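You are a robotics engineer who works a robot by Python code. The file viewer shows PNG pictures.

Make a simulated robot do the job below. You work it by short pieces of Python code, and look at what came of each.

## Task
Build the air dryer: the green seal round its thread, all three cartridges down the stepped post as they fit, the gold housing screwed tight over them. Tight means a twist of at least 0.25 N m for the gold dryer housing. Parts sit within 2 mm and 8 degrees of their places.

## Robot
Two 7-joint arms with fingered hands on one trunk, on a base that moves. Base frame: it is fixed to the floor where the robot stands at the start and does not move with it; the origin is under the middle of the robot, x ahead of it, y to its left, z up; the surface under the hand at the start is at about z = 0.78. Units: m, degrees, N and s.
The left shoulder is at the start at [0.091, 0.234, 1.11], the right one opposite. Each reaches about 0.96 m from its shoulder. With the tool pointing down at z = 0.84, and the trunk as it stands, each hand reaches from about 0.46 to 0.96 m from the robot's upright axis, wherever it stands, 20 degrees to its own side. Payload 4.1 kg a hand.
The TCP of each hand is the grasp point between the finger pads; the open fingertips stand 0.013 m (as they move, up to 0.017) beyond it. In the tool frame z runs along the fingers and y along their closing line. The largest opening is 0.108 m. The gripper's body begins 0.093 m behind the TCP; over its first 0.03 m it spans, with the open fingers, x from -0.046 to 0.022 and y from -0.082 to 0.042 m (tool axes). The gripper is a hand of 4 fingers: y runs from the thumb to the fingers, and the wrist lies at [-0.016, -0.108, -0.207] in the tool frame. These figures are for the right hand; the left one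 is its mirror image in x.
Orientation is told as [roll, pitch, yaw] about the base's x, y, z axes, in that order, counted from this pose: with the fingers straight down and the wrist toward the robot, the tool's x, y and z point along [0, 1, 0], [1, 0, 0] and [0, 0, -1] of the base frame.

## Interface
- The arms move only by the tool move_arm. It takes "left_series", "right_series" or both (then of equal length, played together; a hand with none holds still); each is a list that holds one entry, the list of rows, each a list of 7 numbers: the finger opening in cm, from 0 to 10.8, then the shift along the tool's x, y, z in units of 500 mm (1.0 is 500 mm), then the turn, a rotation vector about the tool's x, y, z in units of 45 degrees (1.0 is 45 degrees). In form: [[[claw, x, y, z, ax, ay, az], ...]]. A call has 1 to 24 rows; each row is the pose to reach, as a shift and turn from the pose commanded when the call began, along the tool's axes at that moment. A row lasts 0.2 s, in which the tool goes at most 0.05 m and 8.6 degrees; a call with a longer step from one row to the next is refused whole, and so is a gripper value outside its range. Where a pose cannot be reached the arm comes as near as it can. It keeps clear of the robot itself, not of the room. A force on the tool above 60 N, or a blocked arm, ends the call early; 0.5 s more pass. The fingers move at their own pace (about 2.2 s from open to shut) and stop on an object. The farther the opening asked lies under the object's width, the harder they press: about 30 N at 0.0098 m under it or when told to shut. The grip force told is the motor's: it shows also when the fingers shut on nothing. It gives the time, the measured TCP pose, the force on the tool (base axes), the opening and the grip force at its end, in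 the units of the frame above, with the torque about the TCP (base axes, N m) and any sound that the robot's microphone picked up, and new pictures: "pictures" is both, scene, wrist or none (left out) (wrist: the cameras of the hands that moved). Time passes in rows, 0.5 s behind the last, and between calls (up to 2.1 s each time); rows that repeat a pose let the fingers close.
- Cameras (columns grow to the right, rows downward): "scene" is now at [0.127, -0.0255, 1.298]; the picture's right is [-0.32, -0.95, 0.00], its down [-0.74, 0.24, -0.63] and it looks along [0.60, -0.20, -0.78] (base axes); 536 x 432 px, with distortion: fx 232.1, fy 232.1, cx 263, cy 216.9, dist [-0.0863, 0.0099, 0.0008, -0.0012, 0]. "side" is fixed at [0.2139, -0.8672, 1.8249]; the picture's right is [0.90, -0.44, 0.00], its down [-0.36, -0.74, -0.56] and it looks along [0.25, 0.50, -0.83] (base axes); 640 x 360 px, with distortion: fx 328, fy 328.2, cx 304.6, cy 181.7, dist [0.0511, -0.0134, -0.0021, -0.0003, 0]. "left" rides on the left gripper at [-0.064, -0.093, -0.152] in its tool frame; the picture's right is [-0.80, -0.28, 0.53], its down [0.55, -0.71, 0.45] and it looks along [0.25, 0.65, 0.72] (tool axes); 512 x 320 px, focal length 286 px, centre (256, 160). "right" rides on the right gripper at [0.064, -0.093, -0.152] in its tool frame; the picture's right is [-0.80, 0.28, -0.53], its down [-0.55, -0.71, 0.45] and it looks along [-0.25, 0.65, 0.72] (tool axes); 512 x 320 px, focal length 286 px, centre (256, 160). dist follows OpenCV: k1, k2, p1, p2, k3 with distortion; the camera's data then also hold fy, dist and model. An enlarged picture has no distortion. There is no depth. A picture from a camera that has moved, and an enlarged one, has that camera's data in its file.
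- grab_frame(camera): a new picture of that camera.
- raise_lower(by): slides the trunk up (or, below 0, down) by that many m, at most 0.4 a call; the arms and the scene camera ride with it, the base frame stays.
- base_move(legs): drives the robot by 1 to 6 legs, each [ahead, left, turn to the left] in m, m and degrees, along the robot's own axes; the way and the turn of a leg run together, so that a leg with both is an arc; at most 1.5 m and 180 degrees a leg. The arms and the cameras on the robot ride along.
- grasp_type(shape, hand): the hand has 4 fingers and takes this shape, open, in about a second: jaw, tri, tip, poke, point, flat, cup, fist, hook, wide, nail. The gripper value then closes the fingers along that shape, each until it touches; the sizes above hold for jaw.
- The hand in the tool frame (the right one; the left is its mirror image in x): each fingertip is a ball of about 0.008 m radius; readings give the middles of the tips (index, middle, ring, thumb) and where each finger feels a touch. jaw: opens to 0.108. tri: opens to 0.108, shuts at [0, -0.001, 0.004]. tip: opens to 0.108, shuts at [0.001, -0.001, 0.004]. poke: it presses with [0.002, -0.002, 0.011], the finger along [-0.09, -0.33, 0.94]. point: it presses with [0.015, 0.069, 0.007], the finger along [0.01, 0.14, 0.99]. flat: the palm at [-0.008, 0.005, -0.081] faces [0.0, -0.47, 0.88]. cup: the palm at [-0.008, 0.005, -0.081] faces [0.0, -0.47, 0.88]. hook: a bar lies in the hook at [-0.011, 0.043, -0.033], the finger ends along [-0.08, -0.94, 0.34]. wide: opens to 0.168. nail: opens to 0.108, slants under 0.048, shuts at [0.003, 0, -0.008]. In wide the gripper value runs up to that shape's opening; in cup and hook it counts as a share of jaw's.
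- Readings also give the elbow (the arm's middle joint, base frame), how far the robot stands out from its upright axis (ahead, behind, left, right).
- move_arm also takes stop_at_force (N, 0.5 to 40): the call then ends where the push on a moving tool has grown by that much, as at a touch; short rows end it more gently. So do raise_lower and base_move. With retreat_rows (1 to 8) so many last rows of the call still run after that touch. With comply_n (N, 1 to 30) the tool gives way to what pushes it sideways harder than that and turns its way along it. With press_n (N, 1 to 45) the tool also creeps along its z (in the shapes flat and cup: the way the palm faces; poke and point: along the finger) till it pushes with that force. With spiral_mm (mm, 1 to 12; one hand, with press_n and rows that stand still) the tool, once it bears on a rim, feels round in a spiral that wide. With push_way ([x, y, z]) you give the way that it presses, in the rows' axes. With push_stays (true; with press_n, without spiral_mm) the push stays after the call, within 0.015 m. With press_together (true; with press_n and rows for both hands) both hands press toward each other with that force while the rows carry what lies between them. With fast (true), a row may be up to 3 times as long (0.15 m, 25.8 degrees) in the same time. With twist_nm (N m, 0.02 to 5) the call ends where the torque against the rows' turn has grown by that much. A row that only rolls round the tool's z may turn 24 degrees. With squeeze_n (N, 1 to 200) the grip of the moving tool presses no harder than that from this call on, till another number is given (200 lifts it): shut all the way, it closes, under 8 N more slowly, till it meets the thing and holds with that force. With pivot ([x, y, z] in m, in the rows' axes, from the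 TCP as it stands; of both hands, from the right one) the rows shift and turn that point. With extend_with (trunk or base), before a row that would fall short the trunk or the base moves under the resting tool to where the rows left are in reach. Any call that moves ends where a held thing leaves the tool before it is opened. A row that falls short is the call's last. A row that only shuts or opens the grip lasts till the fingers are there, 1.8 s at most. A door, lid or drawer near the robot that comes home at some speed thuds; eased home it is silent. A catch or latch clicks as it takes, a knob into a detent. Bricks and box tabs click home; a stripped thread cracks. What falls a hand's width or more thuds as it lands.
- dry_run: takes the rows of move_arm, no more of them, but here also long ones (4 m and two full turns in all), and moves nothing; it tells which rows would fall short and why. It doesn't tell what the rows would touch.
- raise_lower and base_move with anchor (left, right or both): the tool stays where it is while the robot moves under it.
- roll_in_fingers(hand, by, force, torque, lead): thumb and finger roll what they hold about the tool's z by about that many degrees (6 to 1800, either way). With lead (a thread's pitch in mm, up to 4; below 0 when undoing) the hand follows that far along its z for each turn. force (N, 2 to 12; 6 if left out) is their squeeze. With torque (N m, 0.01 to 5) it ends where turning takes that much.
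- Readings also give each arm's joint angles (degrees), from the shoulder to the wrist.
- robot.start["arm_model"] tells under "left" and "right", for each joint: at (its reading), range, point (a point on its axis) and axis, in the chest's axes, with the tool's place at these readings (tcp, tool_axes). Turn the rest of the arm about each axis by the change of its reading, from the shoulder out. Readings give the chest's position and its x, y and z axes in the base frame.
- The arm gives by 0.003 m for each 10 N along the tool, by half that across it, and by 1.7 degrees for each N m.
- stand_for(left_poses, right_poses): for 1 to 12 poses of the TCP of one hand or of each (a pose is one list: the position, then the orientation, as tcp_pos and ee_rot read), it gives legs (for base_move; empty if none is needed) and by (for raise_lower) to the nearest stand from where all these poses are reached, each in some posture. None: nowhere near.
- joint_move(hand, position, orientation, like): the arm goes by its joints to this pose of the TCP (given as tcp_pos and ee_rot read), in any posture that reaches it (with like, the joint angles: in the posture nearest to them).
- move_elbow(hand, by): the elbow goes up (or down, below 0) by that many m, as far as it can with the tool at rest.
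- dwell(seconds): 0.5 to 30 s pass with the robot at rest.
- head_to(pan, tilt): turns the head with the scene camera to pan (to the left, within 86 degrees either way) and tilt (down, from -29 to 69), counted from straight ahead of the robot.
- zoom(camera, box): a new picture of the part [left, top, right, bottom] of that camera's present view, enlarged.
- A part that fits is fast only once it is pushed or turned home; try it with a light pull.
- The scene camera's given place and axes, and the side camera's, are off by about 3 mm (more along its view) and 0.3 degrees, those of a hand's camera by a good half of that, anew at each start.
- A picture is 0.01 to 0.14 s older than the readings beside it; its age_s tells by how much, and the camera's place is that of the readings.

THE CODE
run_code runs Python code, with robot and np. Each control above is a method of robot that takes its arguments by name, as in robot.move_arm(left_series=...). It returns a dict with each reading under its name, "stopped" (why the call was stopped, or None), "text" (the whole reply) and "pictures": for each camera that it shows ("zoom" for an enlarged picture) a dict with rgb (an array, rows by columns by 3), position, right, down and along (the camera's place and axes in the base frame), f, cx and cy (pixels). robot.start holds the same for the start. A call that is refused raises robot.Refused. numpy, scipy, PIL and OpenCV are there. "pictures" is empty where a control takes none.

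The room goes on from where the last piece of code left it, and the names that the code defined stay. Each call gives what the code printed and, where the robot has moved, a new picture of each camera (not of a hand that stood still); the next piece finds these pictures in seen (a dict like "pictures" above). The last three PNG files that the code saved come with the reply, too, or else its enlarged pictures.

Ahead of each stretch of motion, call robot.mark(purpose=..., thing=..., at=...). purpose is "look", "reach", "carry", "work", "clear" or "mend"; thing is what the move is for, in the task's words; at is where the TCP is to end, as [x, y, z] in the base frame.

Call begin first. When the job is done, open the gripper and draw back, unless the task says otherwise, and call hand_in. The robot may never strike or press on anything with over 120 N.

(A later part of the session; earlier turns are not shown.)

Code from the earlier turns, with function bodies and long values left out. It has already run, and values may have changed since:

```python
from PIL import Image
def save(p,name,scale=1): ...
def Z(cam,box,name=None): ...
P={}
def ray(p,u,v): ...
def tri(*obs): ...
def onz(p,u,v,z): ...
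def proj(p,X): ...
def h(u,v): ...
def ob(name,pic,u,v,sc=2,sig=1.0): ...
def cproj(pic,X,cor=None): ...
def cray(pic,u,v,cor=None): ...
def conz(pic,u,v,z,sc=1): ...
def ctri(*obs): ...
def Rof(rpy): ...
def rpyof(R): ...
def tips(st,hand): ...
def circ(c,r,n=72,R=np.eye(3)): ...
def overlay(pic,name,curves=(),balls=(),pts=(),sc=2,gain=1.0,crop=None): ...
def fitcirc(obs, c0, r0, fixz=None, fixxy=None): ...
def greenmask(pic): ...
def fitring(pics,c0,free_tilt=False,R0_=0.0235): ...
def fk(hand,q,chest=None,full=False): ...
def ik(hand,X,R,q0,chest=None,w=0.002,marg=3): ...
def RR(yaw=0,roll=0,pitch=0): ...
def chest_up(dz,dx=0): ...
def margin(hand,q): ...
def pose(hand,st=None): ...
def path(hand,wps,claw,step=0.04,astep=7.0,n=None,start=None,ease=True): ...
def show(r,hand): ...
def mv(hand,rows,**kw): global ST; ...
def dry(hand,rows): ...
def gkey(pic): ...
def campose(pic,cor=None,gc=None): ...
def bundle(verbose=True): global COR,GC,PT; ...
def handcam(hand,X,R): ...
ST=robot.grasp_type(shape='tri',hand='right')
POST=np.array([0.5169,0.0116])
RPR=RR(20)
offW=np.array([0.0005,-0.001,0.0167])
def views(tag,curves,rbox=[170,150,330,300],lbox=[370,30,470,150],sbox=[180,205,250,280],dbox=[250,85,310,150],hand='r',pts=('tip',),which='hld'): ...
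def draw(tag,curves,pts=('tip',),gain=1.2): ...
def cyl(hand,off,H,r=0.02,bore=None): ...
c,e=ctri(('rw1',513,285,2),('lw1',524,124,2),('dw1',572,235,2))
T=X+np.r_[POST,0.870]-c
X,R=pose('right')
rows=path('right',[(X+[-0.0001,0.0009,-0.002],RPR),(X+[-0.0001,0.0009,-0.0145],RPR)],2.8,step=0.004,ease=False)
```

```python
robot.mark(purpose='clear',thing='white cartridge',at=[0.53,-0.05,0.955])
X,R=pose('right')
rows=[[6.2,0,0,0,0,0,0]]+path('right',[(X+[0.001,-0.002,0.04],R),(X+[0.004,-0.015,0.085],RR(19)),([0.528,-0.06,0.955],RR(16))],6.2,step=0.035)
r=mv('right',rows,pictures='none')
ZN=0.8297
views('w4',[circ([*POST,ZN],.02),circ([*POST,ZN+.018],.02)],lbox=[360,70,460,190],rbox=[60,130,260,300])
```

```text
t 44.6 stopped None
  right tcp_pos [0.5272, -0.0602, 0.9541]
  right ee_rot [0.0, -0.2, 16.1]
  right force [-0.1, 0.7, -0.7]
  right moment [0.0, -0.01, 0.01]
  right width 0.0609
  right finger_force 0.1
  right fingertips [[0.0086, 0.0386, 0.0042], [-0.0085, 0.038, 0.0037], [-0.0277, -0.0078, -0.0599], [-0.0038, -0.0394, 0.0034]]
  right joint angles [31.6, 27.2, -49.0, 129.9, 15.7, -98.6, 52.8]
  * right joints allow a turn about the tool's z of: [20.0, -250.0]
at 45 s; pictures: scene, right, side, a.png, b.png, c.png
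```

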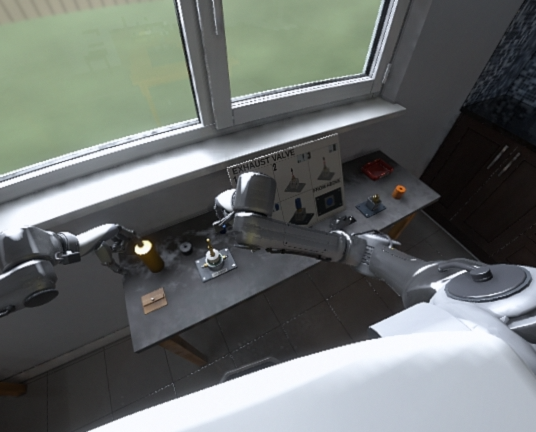

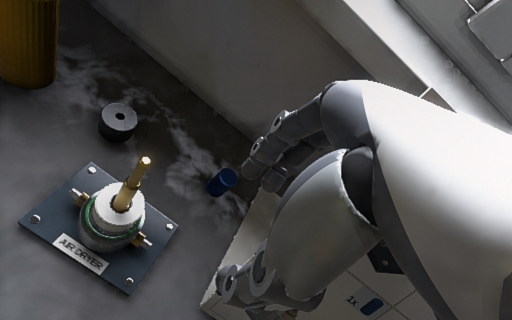

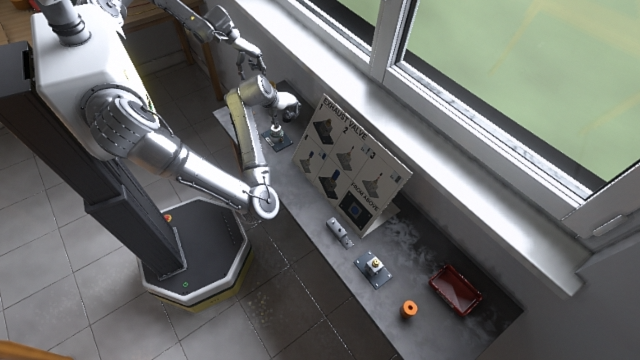

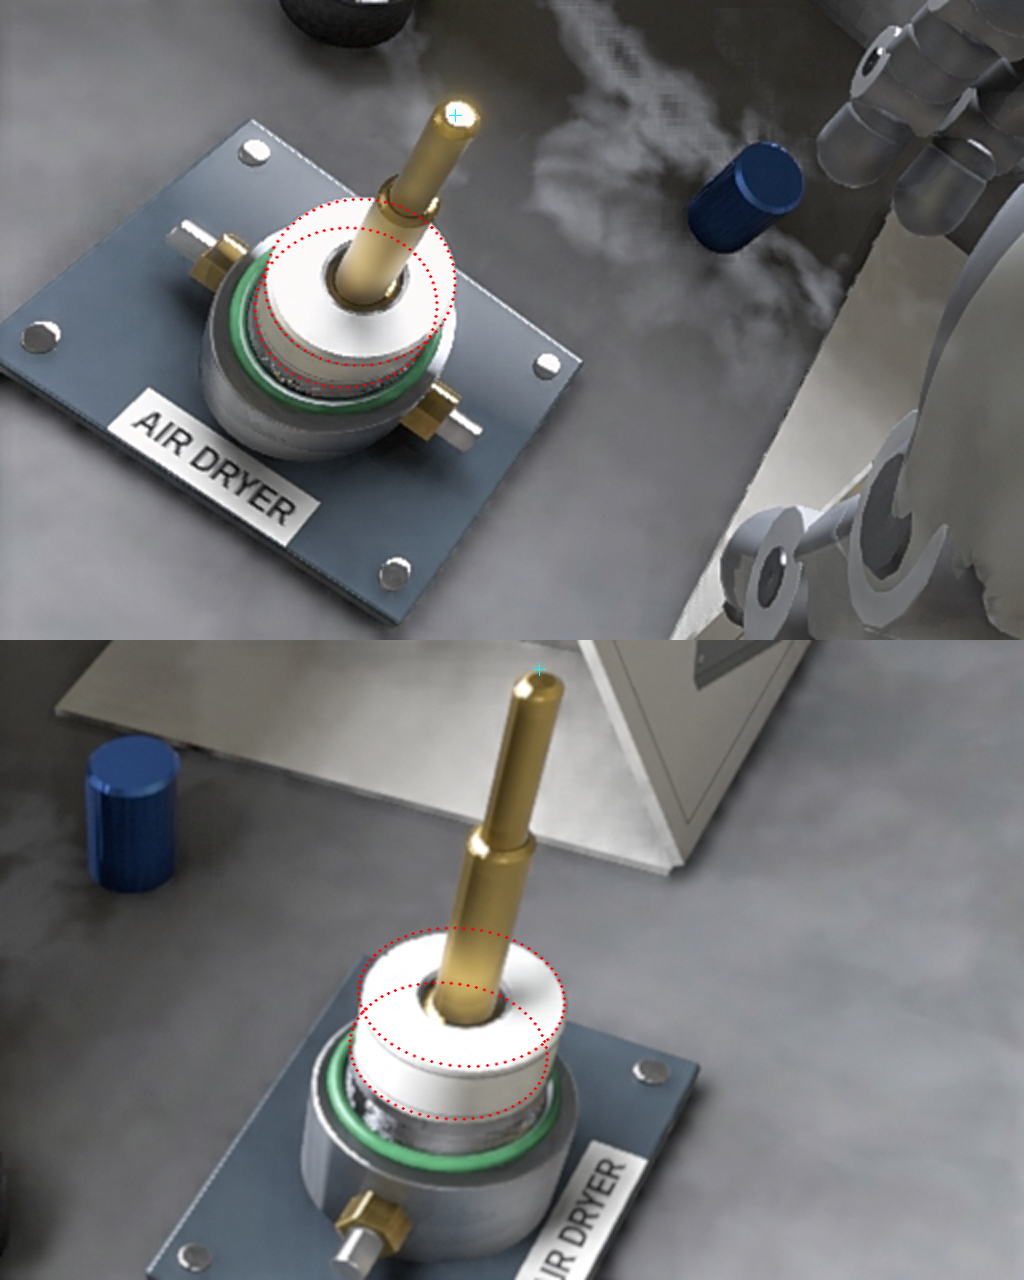

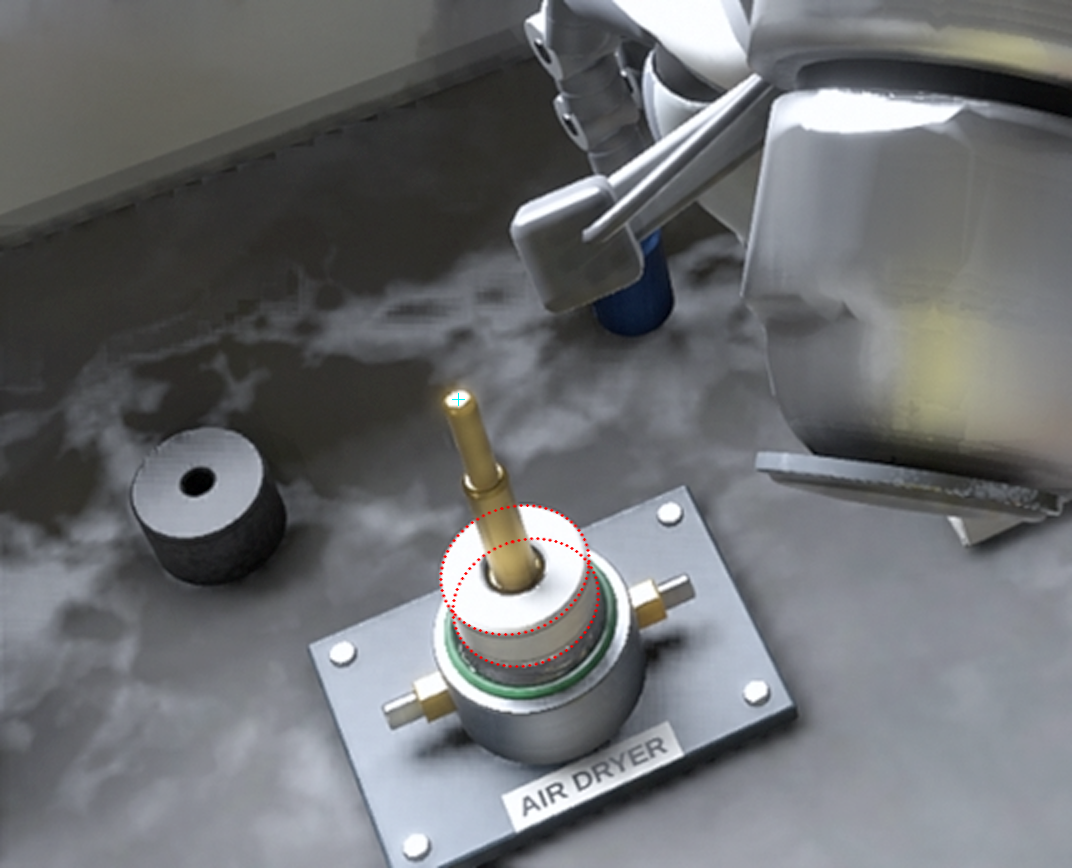

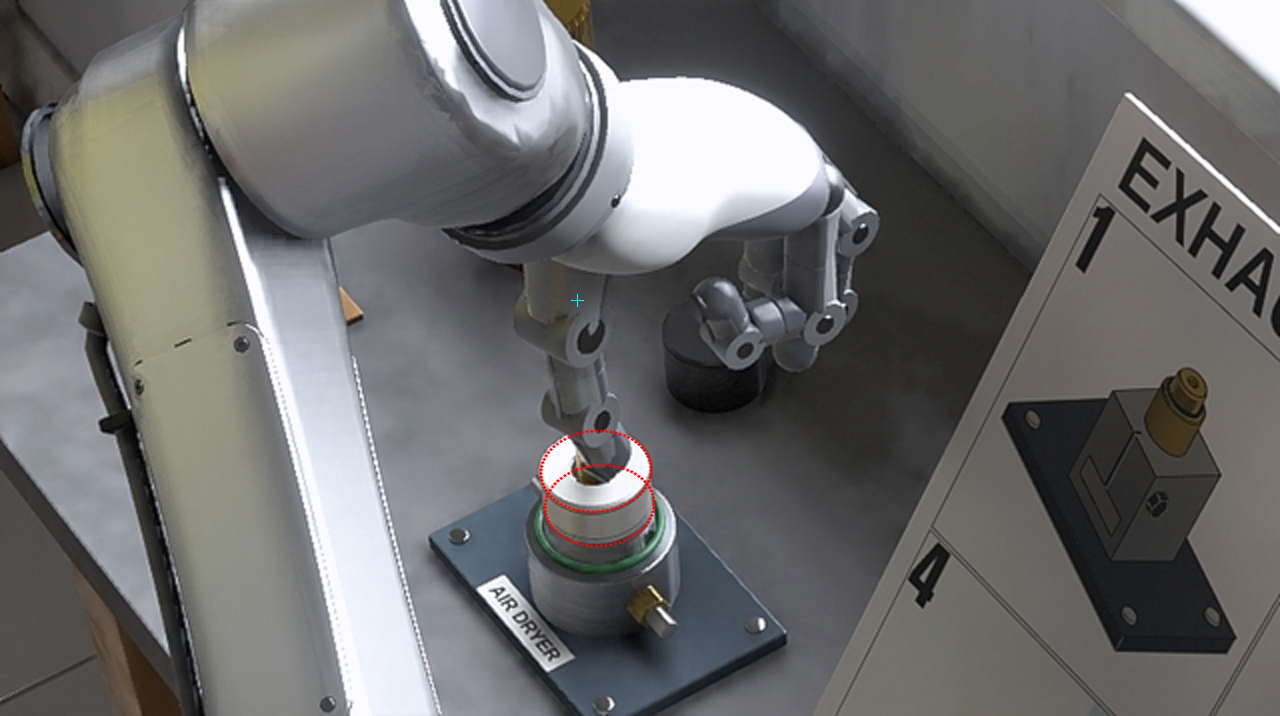

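```python
for n,o in {'tip':('rw4',459,114),'b_fl':('rw4',254,152),'b_nl':('rw4',41,336),'b_nr':('rw4',395,573),'b_fr':('rw4',546,366),'blue':('rw4',772,177)}.items(): ob(n,*o)
bundle(['tip','orange','black'])
O=PT['orange'].copy();RO=RR(-38)
rows=path('right',[([0.545,-0.35,0.962],RR(-3)),([0.575,-0.66,0.93],RR(-28)),([O[0]-0.001,O[1]+0.008,0.875],RO),([O[0],O[1],0.852],RO)],6.2,step=0.046)
dry('right',rows)
robot.mark(purpose='reach',thing='orange cartridge',at=[0.592,-0.790,0.815])
r=mv('right',rows,pictures='none')
P['r4']=Z('right',[150,150,330,315]);P['d8']=Z('side',[375,270,455,335])
for k,n in [('r4','a.png'),('d8','b.png')]: overlay(k,n,[circ(O-[0,0,.001],.02),circ([O[0],O[1],.781],.02)],balls=[(t,0.008) for t in tips(ST,'right')[[0,1,3]]],pts=[PT[k] for k in ['orange']],sc=3 if k[0]=='r' else 2)
```

```text
[[-0.14  0.38 -5.2  -0.03  0.03 -0.06]
 [ 0.29  1.31  3.35  0.09  0.01 -0.  ]
 [-0.37 -0.96 -2.06 -0.11  0.15 -0.2 ]
 [ 1.03  0.61  1.47 -0.1   0.1  -0.1 ]]
l [0.359 0.214 0.962] [ 0.1  -0.02 -0.03  0.    0.   -0.02]
l [0.36  0.213 0.99 ] [-0.6  -0.58  0.4   0.06 -0.05 -0.02]
l [0.422 0.242 1.117] [ 0.02  0.01 -0.32  0.    0.03  0.01]
l [0.426 0.026 1.119] [ 0.11  0.81 -0.03 -0.06 -0.03  0.03]
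l [0.454 0.069 1.262] [ 0.26 -0.38 -0.14 -0.04  0.09 -0.06]
r [0.409 0.043 1.109] [ 0.4   0.11  0.24 -0.01  0.04 -0.03]
r [ 0.421 -0.026  1.106] [-0.15  0.12 -0.08 -0.02  0.01 -0.02]
r [ 0.442 -0.386  1.248] [-0.22 -0.   -0.11 -0.   -0.04  0.02]
r [ 0.622 -0.556  0.981] [ 0.19 -0.09  0.04  0.01  0.01 -0.  ]
s [ 0.127 -0.026  1.298] [ 0.06 -0.07 -0.18 -0.    0.   -0.02]
s [ 0.127 -0.026  1.476] [-0.07  0.1   0.06  0.   -0.    0.02]
tip [0.5165 0.0116 0.9319] [0.8 0.7 1. ] [('s_post6', [-0.4, -0.2]), ('l_post6', [-0.3, -0.7]), ('d_ring6', [-0.4, 0.3]), ('s2_post', [0.0, 0.3]), ('l5', [0.7, 0.4]), ('l9', [0.1, -0.2]), ('d7', [-0.3, 0.2]), ('rw4', [-0.4, -0.2])]
black [0.6004 0.0977 0.8075] [0.9 0.8 1.1] [('s_post6', [-0.7, -0.5]), ('d_ring6', [0.1, 0.0]), ('l_gold6', [0.6, 0.4]), ('s2_post', [0.3, 0.0]), ('l2_far', [-0.3, -0.5]), ('l9', [-0.6, 0.2]), ('rw1', [-0.5, 0.8]), ('d7', [0.4, 0.0])]
orange [ 0.5916 -0.7898  0.8284] [1.4 1.6 2.1] [('s_right6', [0.0, 0.0]), ('d_or6', [0.0, -0.0])]
19 rows: every row is in reach
right fingertips at the last pose, as now bent (base frame): [[0.626, -0.807, 0.849], [0.614, -0.821, 0.849], [0.567, -0.806, 0.913], [0.557, -0.769, 0.85]]
t 49.5 stopped None
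  right tcp_pos [0.5905, -0.7905, 0.8523]
  right ee_rot [0.0, -0.1, -38.3]
  right force [-0.7, -0.3, -0.1]
  right moment [0.01, -0.01, -0.03]
  right width 0.0609
  right finger_force 0.0
  right fingertips [[0.0086, 0.0386, 0.0042], [-0.0085, 0.038, 0.0037], [-0.0277, -0.0078, -0.0599], [-0.0038, -0.0394, 0.0034]]
  right joint angles [19.4, 56.5, -5.9, 57.6, 40.6, -51.2, 26.3]
  * right joints allow a turn about the tool's z of: [70.0, -30.0]
at 50 s; pictures: scene, right, side, a.png, b.png
```

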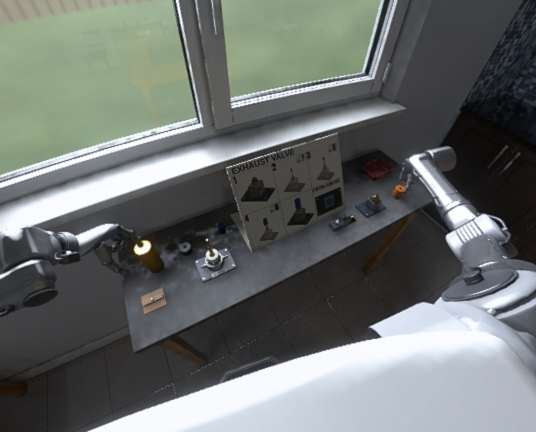

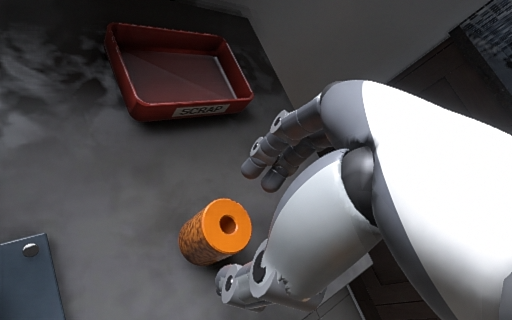

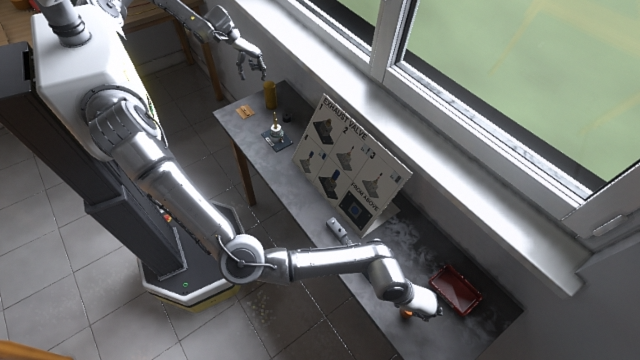

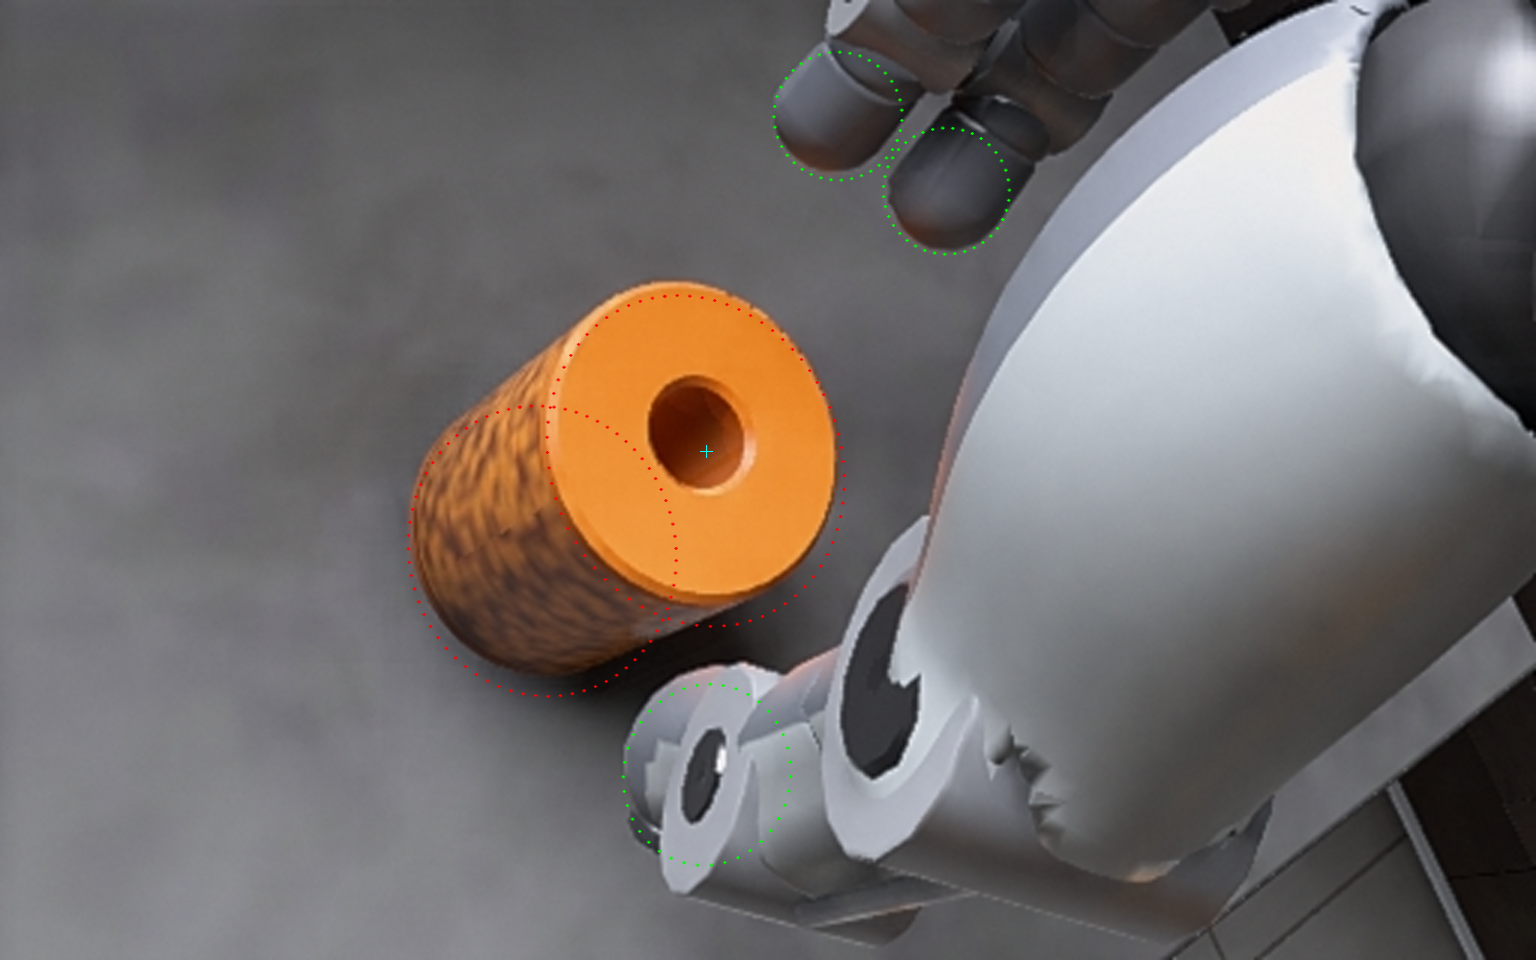

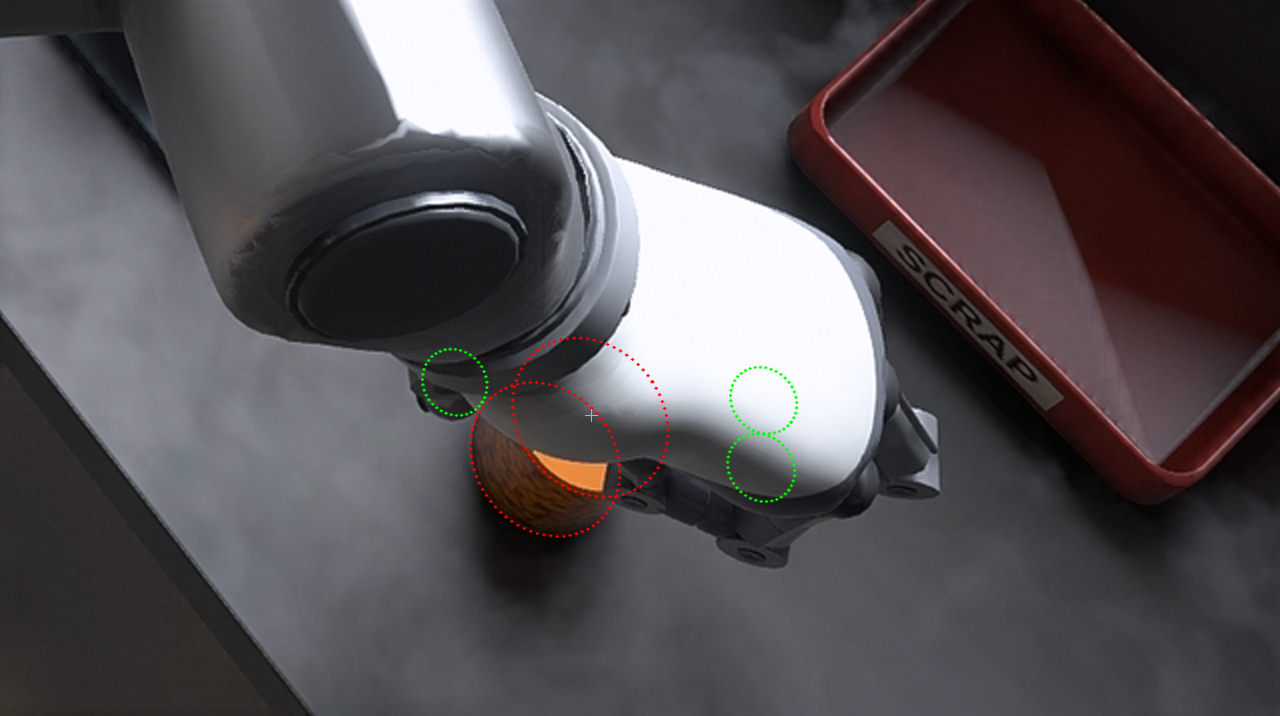

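```python
o=conz('r4',702,434,0.828,3);print(o)
c=0.7*o+0.3*O
T=np.array([c[0],c[1],0.817])-RO@np.array([0.0003,-0.001,0])
rows=path('right',[(T,RO)],(6.2,5.8),step=0.014)
r=mv('right',rows,pictures='none')
r=mv('right',[[2.8,0,0,0,0,0,0]]*2,squeeze_n=14,pictures='none')
X,R=pose('right');offO=np.array([0.0003,-0.001,X[2]-0.7815]);HO=0.0465
P['r5']=Z('right',[170,150,330,300])
overlay('r5','a.png',cyl('right',offO,HO,bore=.007),sc=3)
```

```text
[ 0.59372801 -0.789955    0.828     ]
t 50.9 stopped None
  right tcp_pos [0.5924, -0.7906, 0.8175]
  right ee_rot [0.0, 0.1, -38.2]
  right force [0.8, 0.2, -0.4]
  right moment [-0.01, -0.02, -0.01]
  right width 0.0589
  right finger_force 0.0
  right fingertips [[0.0082, 0.0366, 0.0055], [-0.0083, 0.0374, 0.0046], [-0.0277, -0.0078, -0.0599], [-0.0046, -0.038, 0.0028]]
  right joint angles [22.1, 53.8, -7.8, 50.3, 40.7, -46.5, 23.4]
  * right joints allow a turn about the tool's z of: [60.0, -20.0]
t 52.6 stopped None
  right tcp_pos [0.5923, -0.7905, 0.8173]
  right ee_rot [0.0, 0.1, -38.2]
  right force [0.3, -0.1, 0.4]
  right moment [0.02, -0.01, -0.02]
  right width 0.032
  right finger_force 12.8
  right fingertips [[0.0106, 0.0233, 0.0036], [-0.0103, 0.0219, 0.0042], [-0.0275, -0.0071, -0.067], [-0.0015, -0.0251, 0.0032]]
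  right joint angles [22.1, 53.8, -7.8, 50.3, 40.7, -46.5, 23.5]
  * left_mean force: [0.07, 0.13, -0.1]
  * right_mean force: [-0.22, 0.14, 0.02]
  * right_touch: [[0.0089, 0.0179, 0.0032], [-0.0067, 0.0171, 0.0035], -, [-0.0001, -0.0191, 0.0028]]
  * right joints allow a turn about the tool's z of: [60.0, -20.0]
bottom [ 0.5917 -0.7896  0.7815] top [ 0.5917 -0.7897  0.828 ]
at 53 s; pictures: scene, right, side, a.png
```

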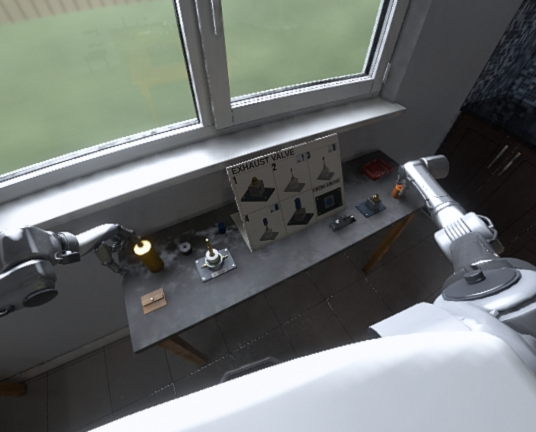

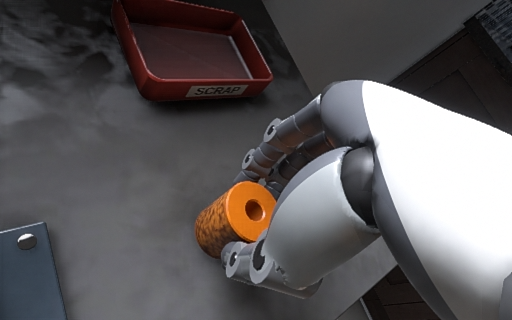

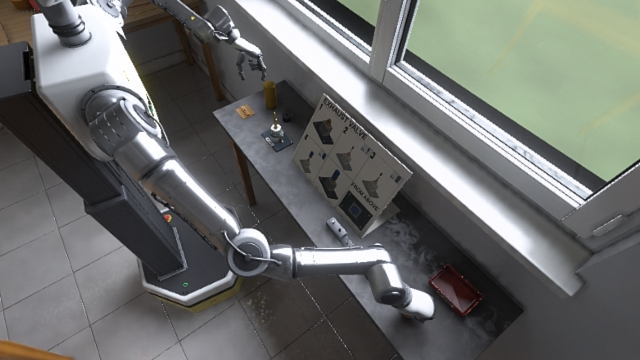

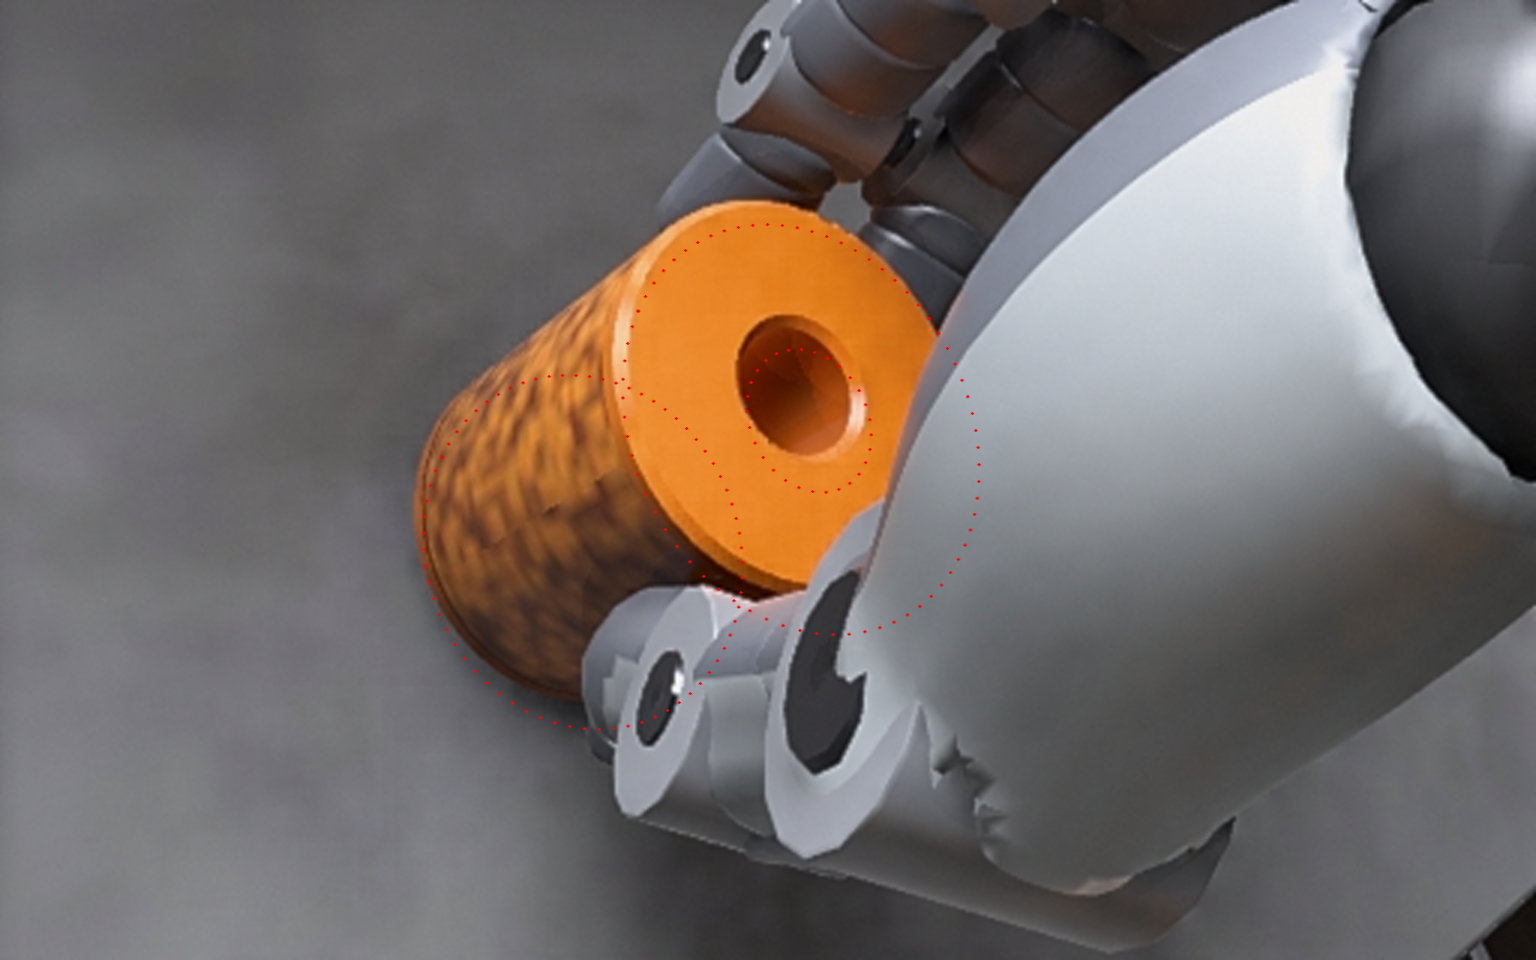

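```python
X,R=pose('right');POST=np.array([0.5167,0.0116])
offO=np.array([0.0008,0.0,0.036])
T=np.r_[POST,0.937]-RPR@offO+[-0.001,-0.0015,0]
rows=path('right',[(X+[-0.002,0.004,0.045],R),([0.578,-0.69,0.94],RR(-29)),([0.55,-0.40,0.98],RR(-6)),([0.53,-0.15,0.99],RR(12)),(T+[0,-0.03,0.012],RPR),(T,RPR)],2.8,step=0.046)
dry('right',rows)
robot.mark(purpose='carry',thing='orange cartridge',at=[0.517,0.012,0.884])
r=mv('right',rows,pictures='none')
views('o1',cyl('right',offO,HO,bore=0.007),lbox=[370,0,480,140])
```

```text
22 rows: every row is in reach
right fingertips at the last pose, as now bent (base frame): [[0.531, 0.027, 0.969], [0.537, 0.007, 0.969], [0.515, -0.019, 1.04], [0.49, -0.001, 0.97]]
t 58.3 stopped None
  right tcp_pos [0.5124, 0.0096, 0.9731]
  right ee_rot [-0.3, 0.0, 20.3]
  right force [-0.7, 0.2, -0.4]
  right moment [-0.01, -0.01, 0.01]
  right width 0.0309
  right finger_force 8.1
  right fingertips [[0.0106, 0.0233, 0.0036], [-0.0087, 0.0221, 0.0043], [-0.0267, -0.0054, -0.0712], [-0.002, -0.0263, 0.0037]]
  right joint angles [38.8, 21.3, -55.5, 128.2, 16.5, -102.3, 57.1]
  * right_touch: [[0.0086, 0.0174, 0.0046], [-0.006, 0.0174, 0.0044], -, [-0.0007, -0.0199, 0.0026]]
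  * right joints allow a turn about the tool's z of: [20.0, -250.0]
bottom [0.5122 0.0102 0.9371] top [0.5121 0.0104 0.9836]
at 58 s; pictures: scene, right, side, a.png, b.png, c.png
```

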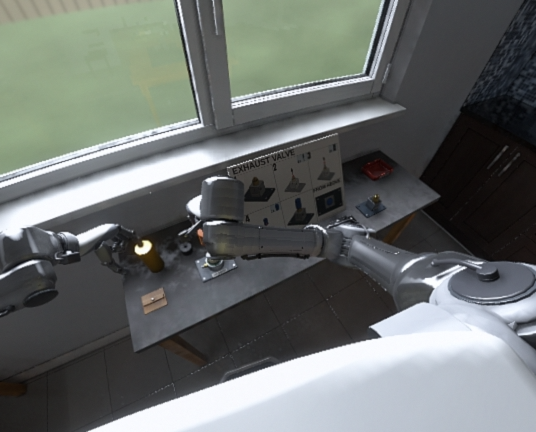

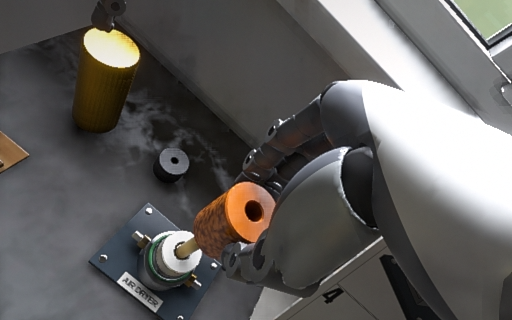

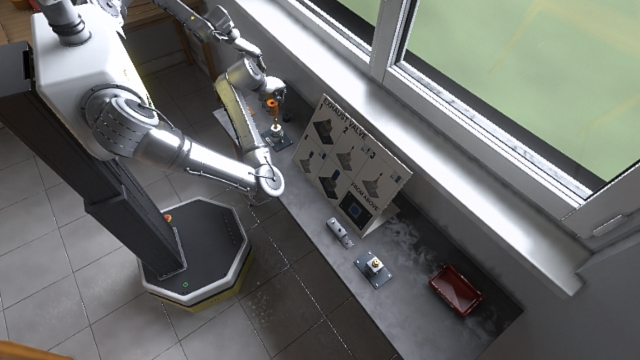

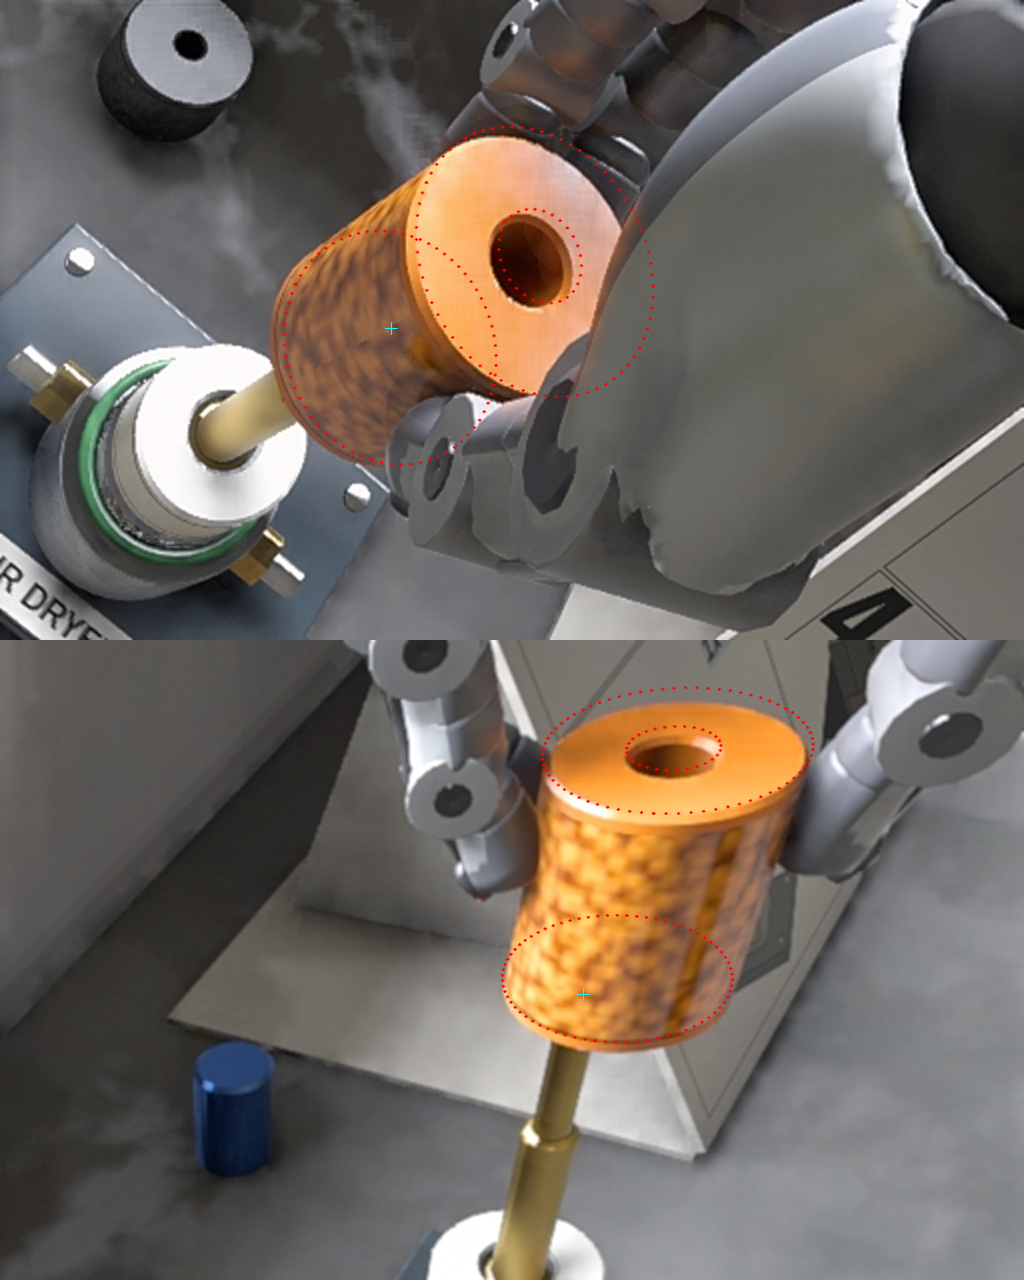

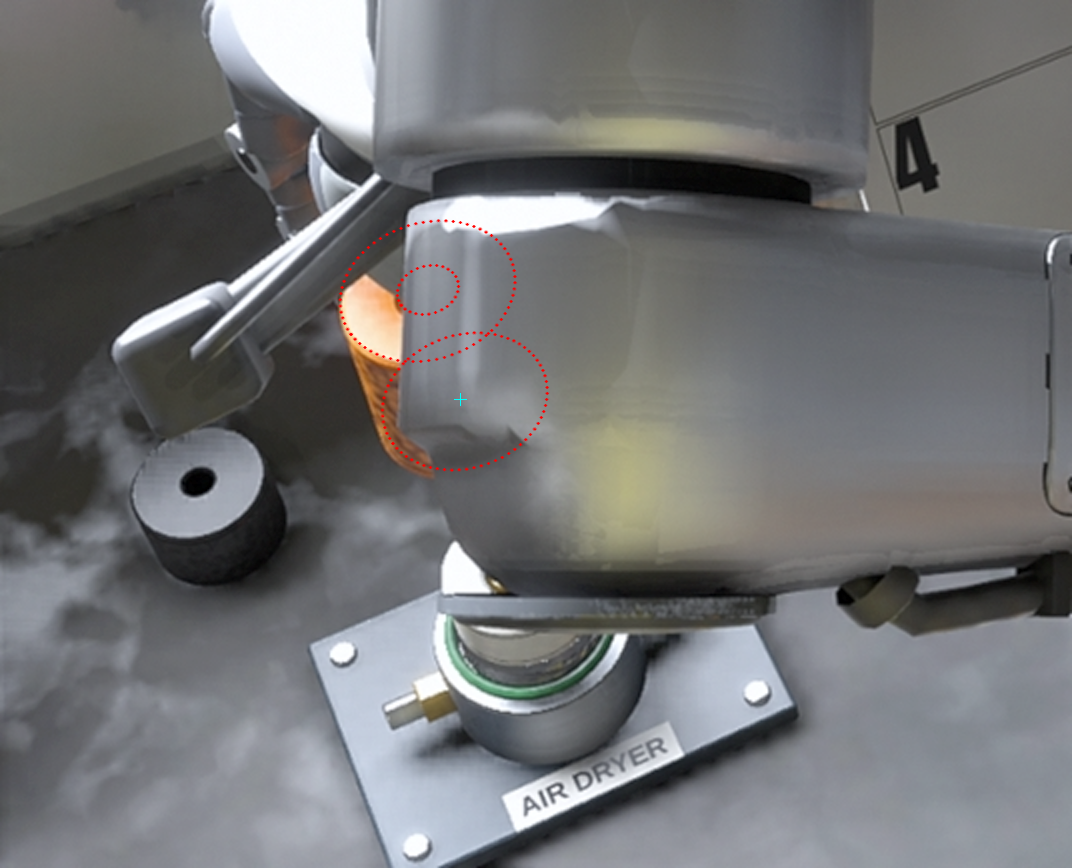

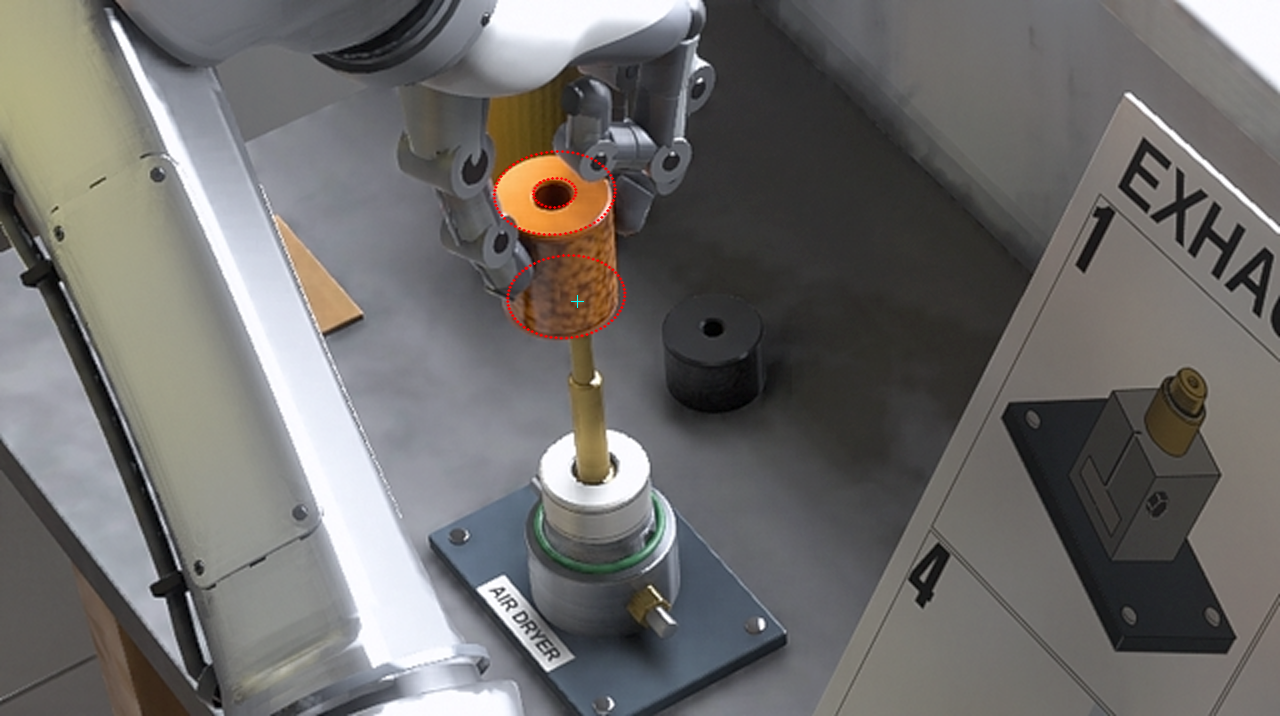

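```python
ob('black','ro1',190,45);ob('b_fl','ro1',79,261);ob('b_fr','ro1',357,497)
ob('blue','lo1',234,1068-640);ob('step2','lo1',549,1131-640,2,2)
bundle(['tip','step2'])
c,e=ctri(('ro1',531,261,2),('lo1',674,115,2),('do1',553,194,2));print('top',c,e)
b,e=fitcirc([('ro1',[(271,330),(278,385),(305,432),(350,460)],2),('lo1',[(507,350),(530,386),(570,405),(615,411),(670,403),(715,380)],2),('do1',[(520,322),(545,337),(570,338),(598,331),(618,313)],2)],c-[0,0,.046],.0197);print('bottom',b,e)
```

```text
[[-0.09  0.33 -5.19 -0.03  0.03 -0.07]
 [ 0.28  1.24  3.34  0.09  0.01 -0.01]
 [-0.34 -0.94 -2.09 -0.11  0.14 -0.21]
 [ 1.04  0.57  1.53 -0.08  0.1  -0.11]]
l [0.359 0.214 0.962] [ 0.11 -0.03 -0.03  0.    0.   -0.02]
l [0.36  0.213 0.99 ] [-0.59 -0.59  0.38  0.06 -0.05 -0.02]
l [0.422 0.242 1.117] [-0.05  0.07  0.05 -0.   -0.01  0.  ]
l [0.422 0.242 1.117] [ 0.04 -0.02 -0.34  0.    0.03  0.01]
l [0.426 0.026 1.119] [ 0.12  0.8  -0.02 -0.06 -0.03  0.03]
l [0.454 0.069 1.262] [ 0.27 -0.39 -0.16 -0.04  0.1  -0.06]
r [0.403 0.037 1.123] [ 0.02 -0.18  0.09  0.03  0.    0.  ]
r [0.409 0.043 1.109] [ 0.4   0.18  0.21 -0.02  0.04 -0.03]
r [ 0.421 -0.026  1.106] [-0.15  0.18 -0.11 -0.03  0.01 -0.02]
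r [ 0.442 -0.386  1.248] [-0.22  0.03 -0.13 -0.01 -0.04  0.02]
r [ 0.622 -0.556  0.981] [ 0.18 -0.09  0.04  0.01  0.01 -0.  ]
s [ 0.127 -0.026  1.298] [ 0.06 -0.07 -0.18 -0.    0.   -0.02]
s [ 0.127 -0.026  1.476] [-0.07  0.1   0.06  0.   -0.    0.02]
tip [0.5165 0.0116 0.9319] [0.8 0.7 1. ] [('s_post6', [-0.4, -0.2]), ('l_post6', [-0.3, -0.7]), ('d_ring6', [-0.4, 0.3]), ('s2_post', [0.0, 0.3]), ('l5', [0.7, 0.4]), ('l9', [0.1, -0.2]), ('d7', [-0.3, 0.2]), ('rw4', [-0.4, -0.2])]
step2 [0.5169 0.0116 0.8944] [0.8 0.7 1.1] [('s_post6', [0.9, -0.2]), ('l_post6', [0.2, 0.6]), ('d_ring6', [0.5, -0.6]), ('s2_post', [-0.4, 0.1]), ('l9', [-0.5, 0.0]), ('rw1', [0.6, -0.2]), ('lo1', [-0.4, 0.6])]
top [0.5115 0.0108 0.9825] [0.2, 0.0, 0.2]
bottom [0.5114 0.0112 0.9358 0.0199] [ 0.5  0.6  0.8  0.2 -0.8 -0.3  0.2  0.2 -0.1 -0.1 -1.7 -0.4 -0.3  0.6
  0.6]
at 58 s; pictures: none, as the robot has not moved
```

```python
X,R=pose('right')
d=np.r_[POST-[0.5115,0.0110],0]
offO=R.T@(np.array([0.5114,0.0111,0.936])-X)
rows=path('right',[(X+d+[0,0,-0.001],R),(X+d+[0,0,-0.012],R),(X+d+[0,0,-0.037],R)],2.8,step=0.007)
r=mv('right',rows,pictures='none',stop_at_force=4)
views('o2',cyl('right',offO,HO,bore=0.007),lbox=[365,30,475,160])
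```

```text
t 60.6 stopped None
  right tcp_pos [0.5171, 0.0099, 0.9369]
  right ee_rot [-0.3, 0.0, 20.3]
  right force [0.0, 0.9, -1.8]
  right moment [0.01, -0.03, 0.01]
  right width 0.0301
  right finger_force 6.5
  right fingertips [[0.0102, 0.0234, 0.0051], [-0.0087, 0.0221, 0.0043], [-0.0267, -0.0054, -0.0712], [-0.002, -0.0263, 0.0037]]
  right joint angles [36.0, 21.8, -57.6, 124.6, 13.4, -96.7, 56.4]
  * right_touch: [[0.0074, 0.0177, 0.0049], [-0.0061, 0.0171, 0.004], -, [-0.0002, -0.0194, 0.003]]
  * right joints allow a turn about the tool's z of: [30.0, -250.0]
bottom [0.5161 0.0114 0.8998] top [0.516  0.0116 0.9463]
at 61 s; pictures: scene, right, side, a.png, b.png, c.png
```

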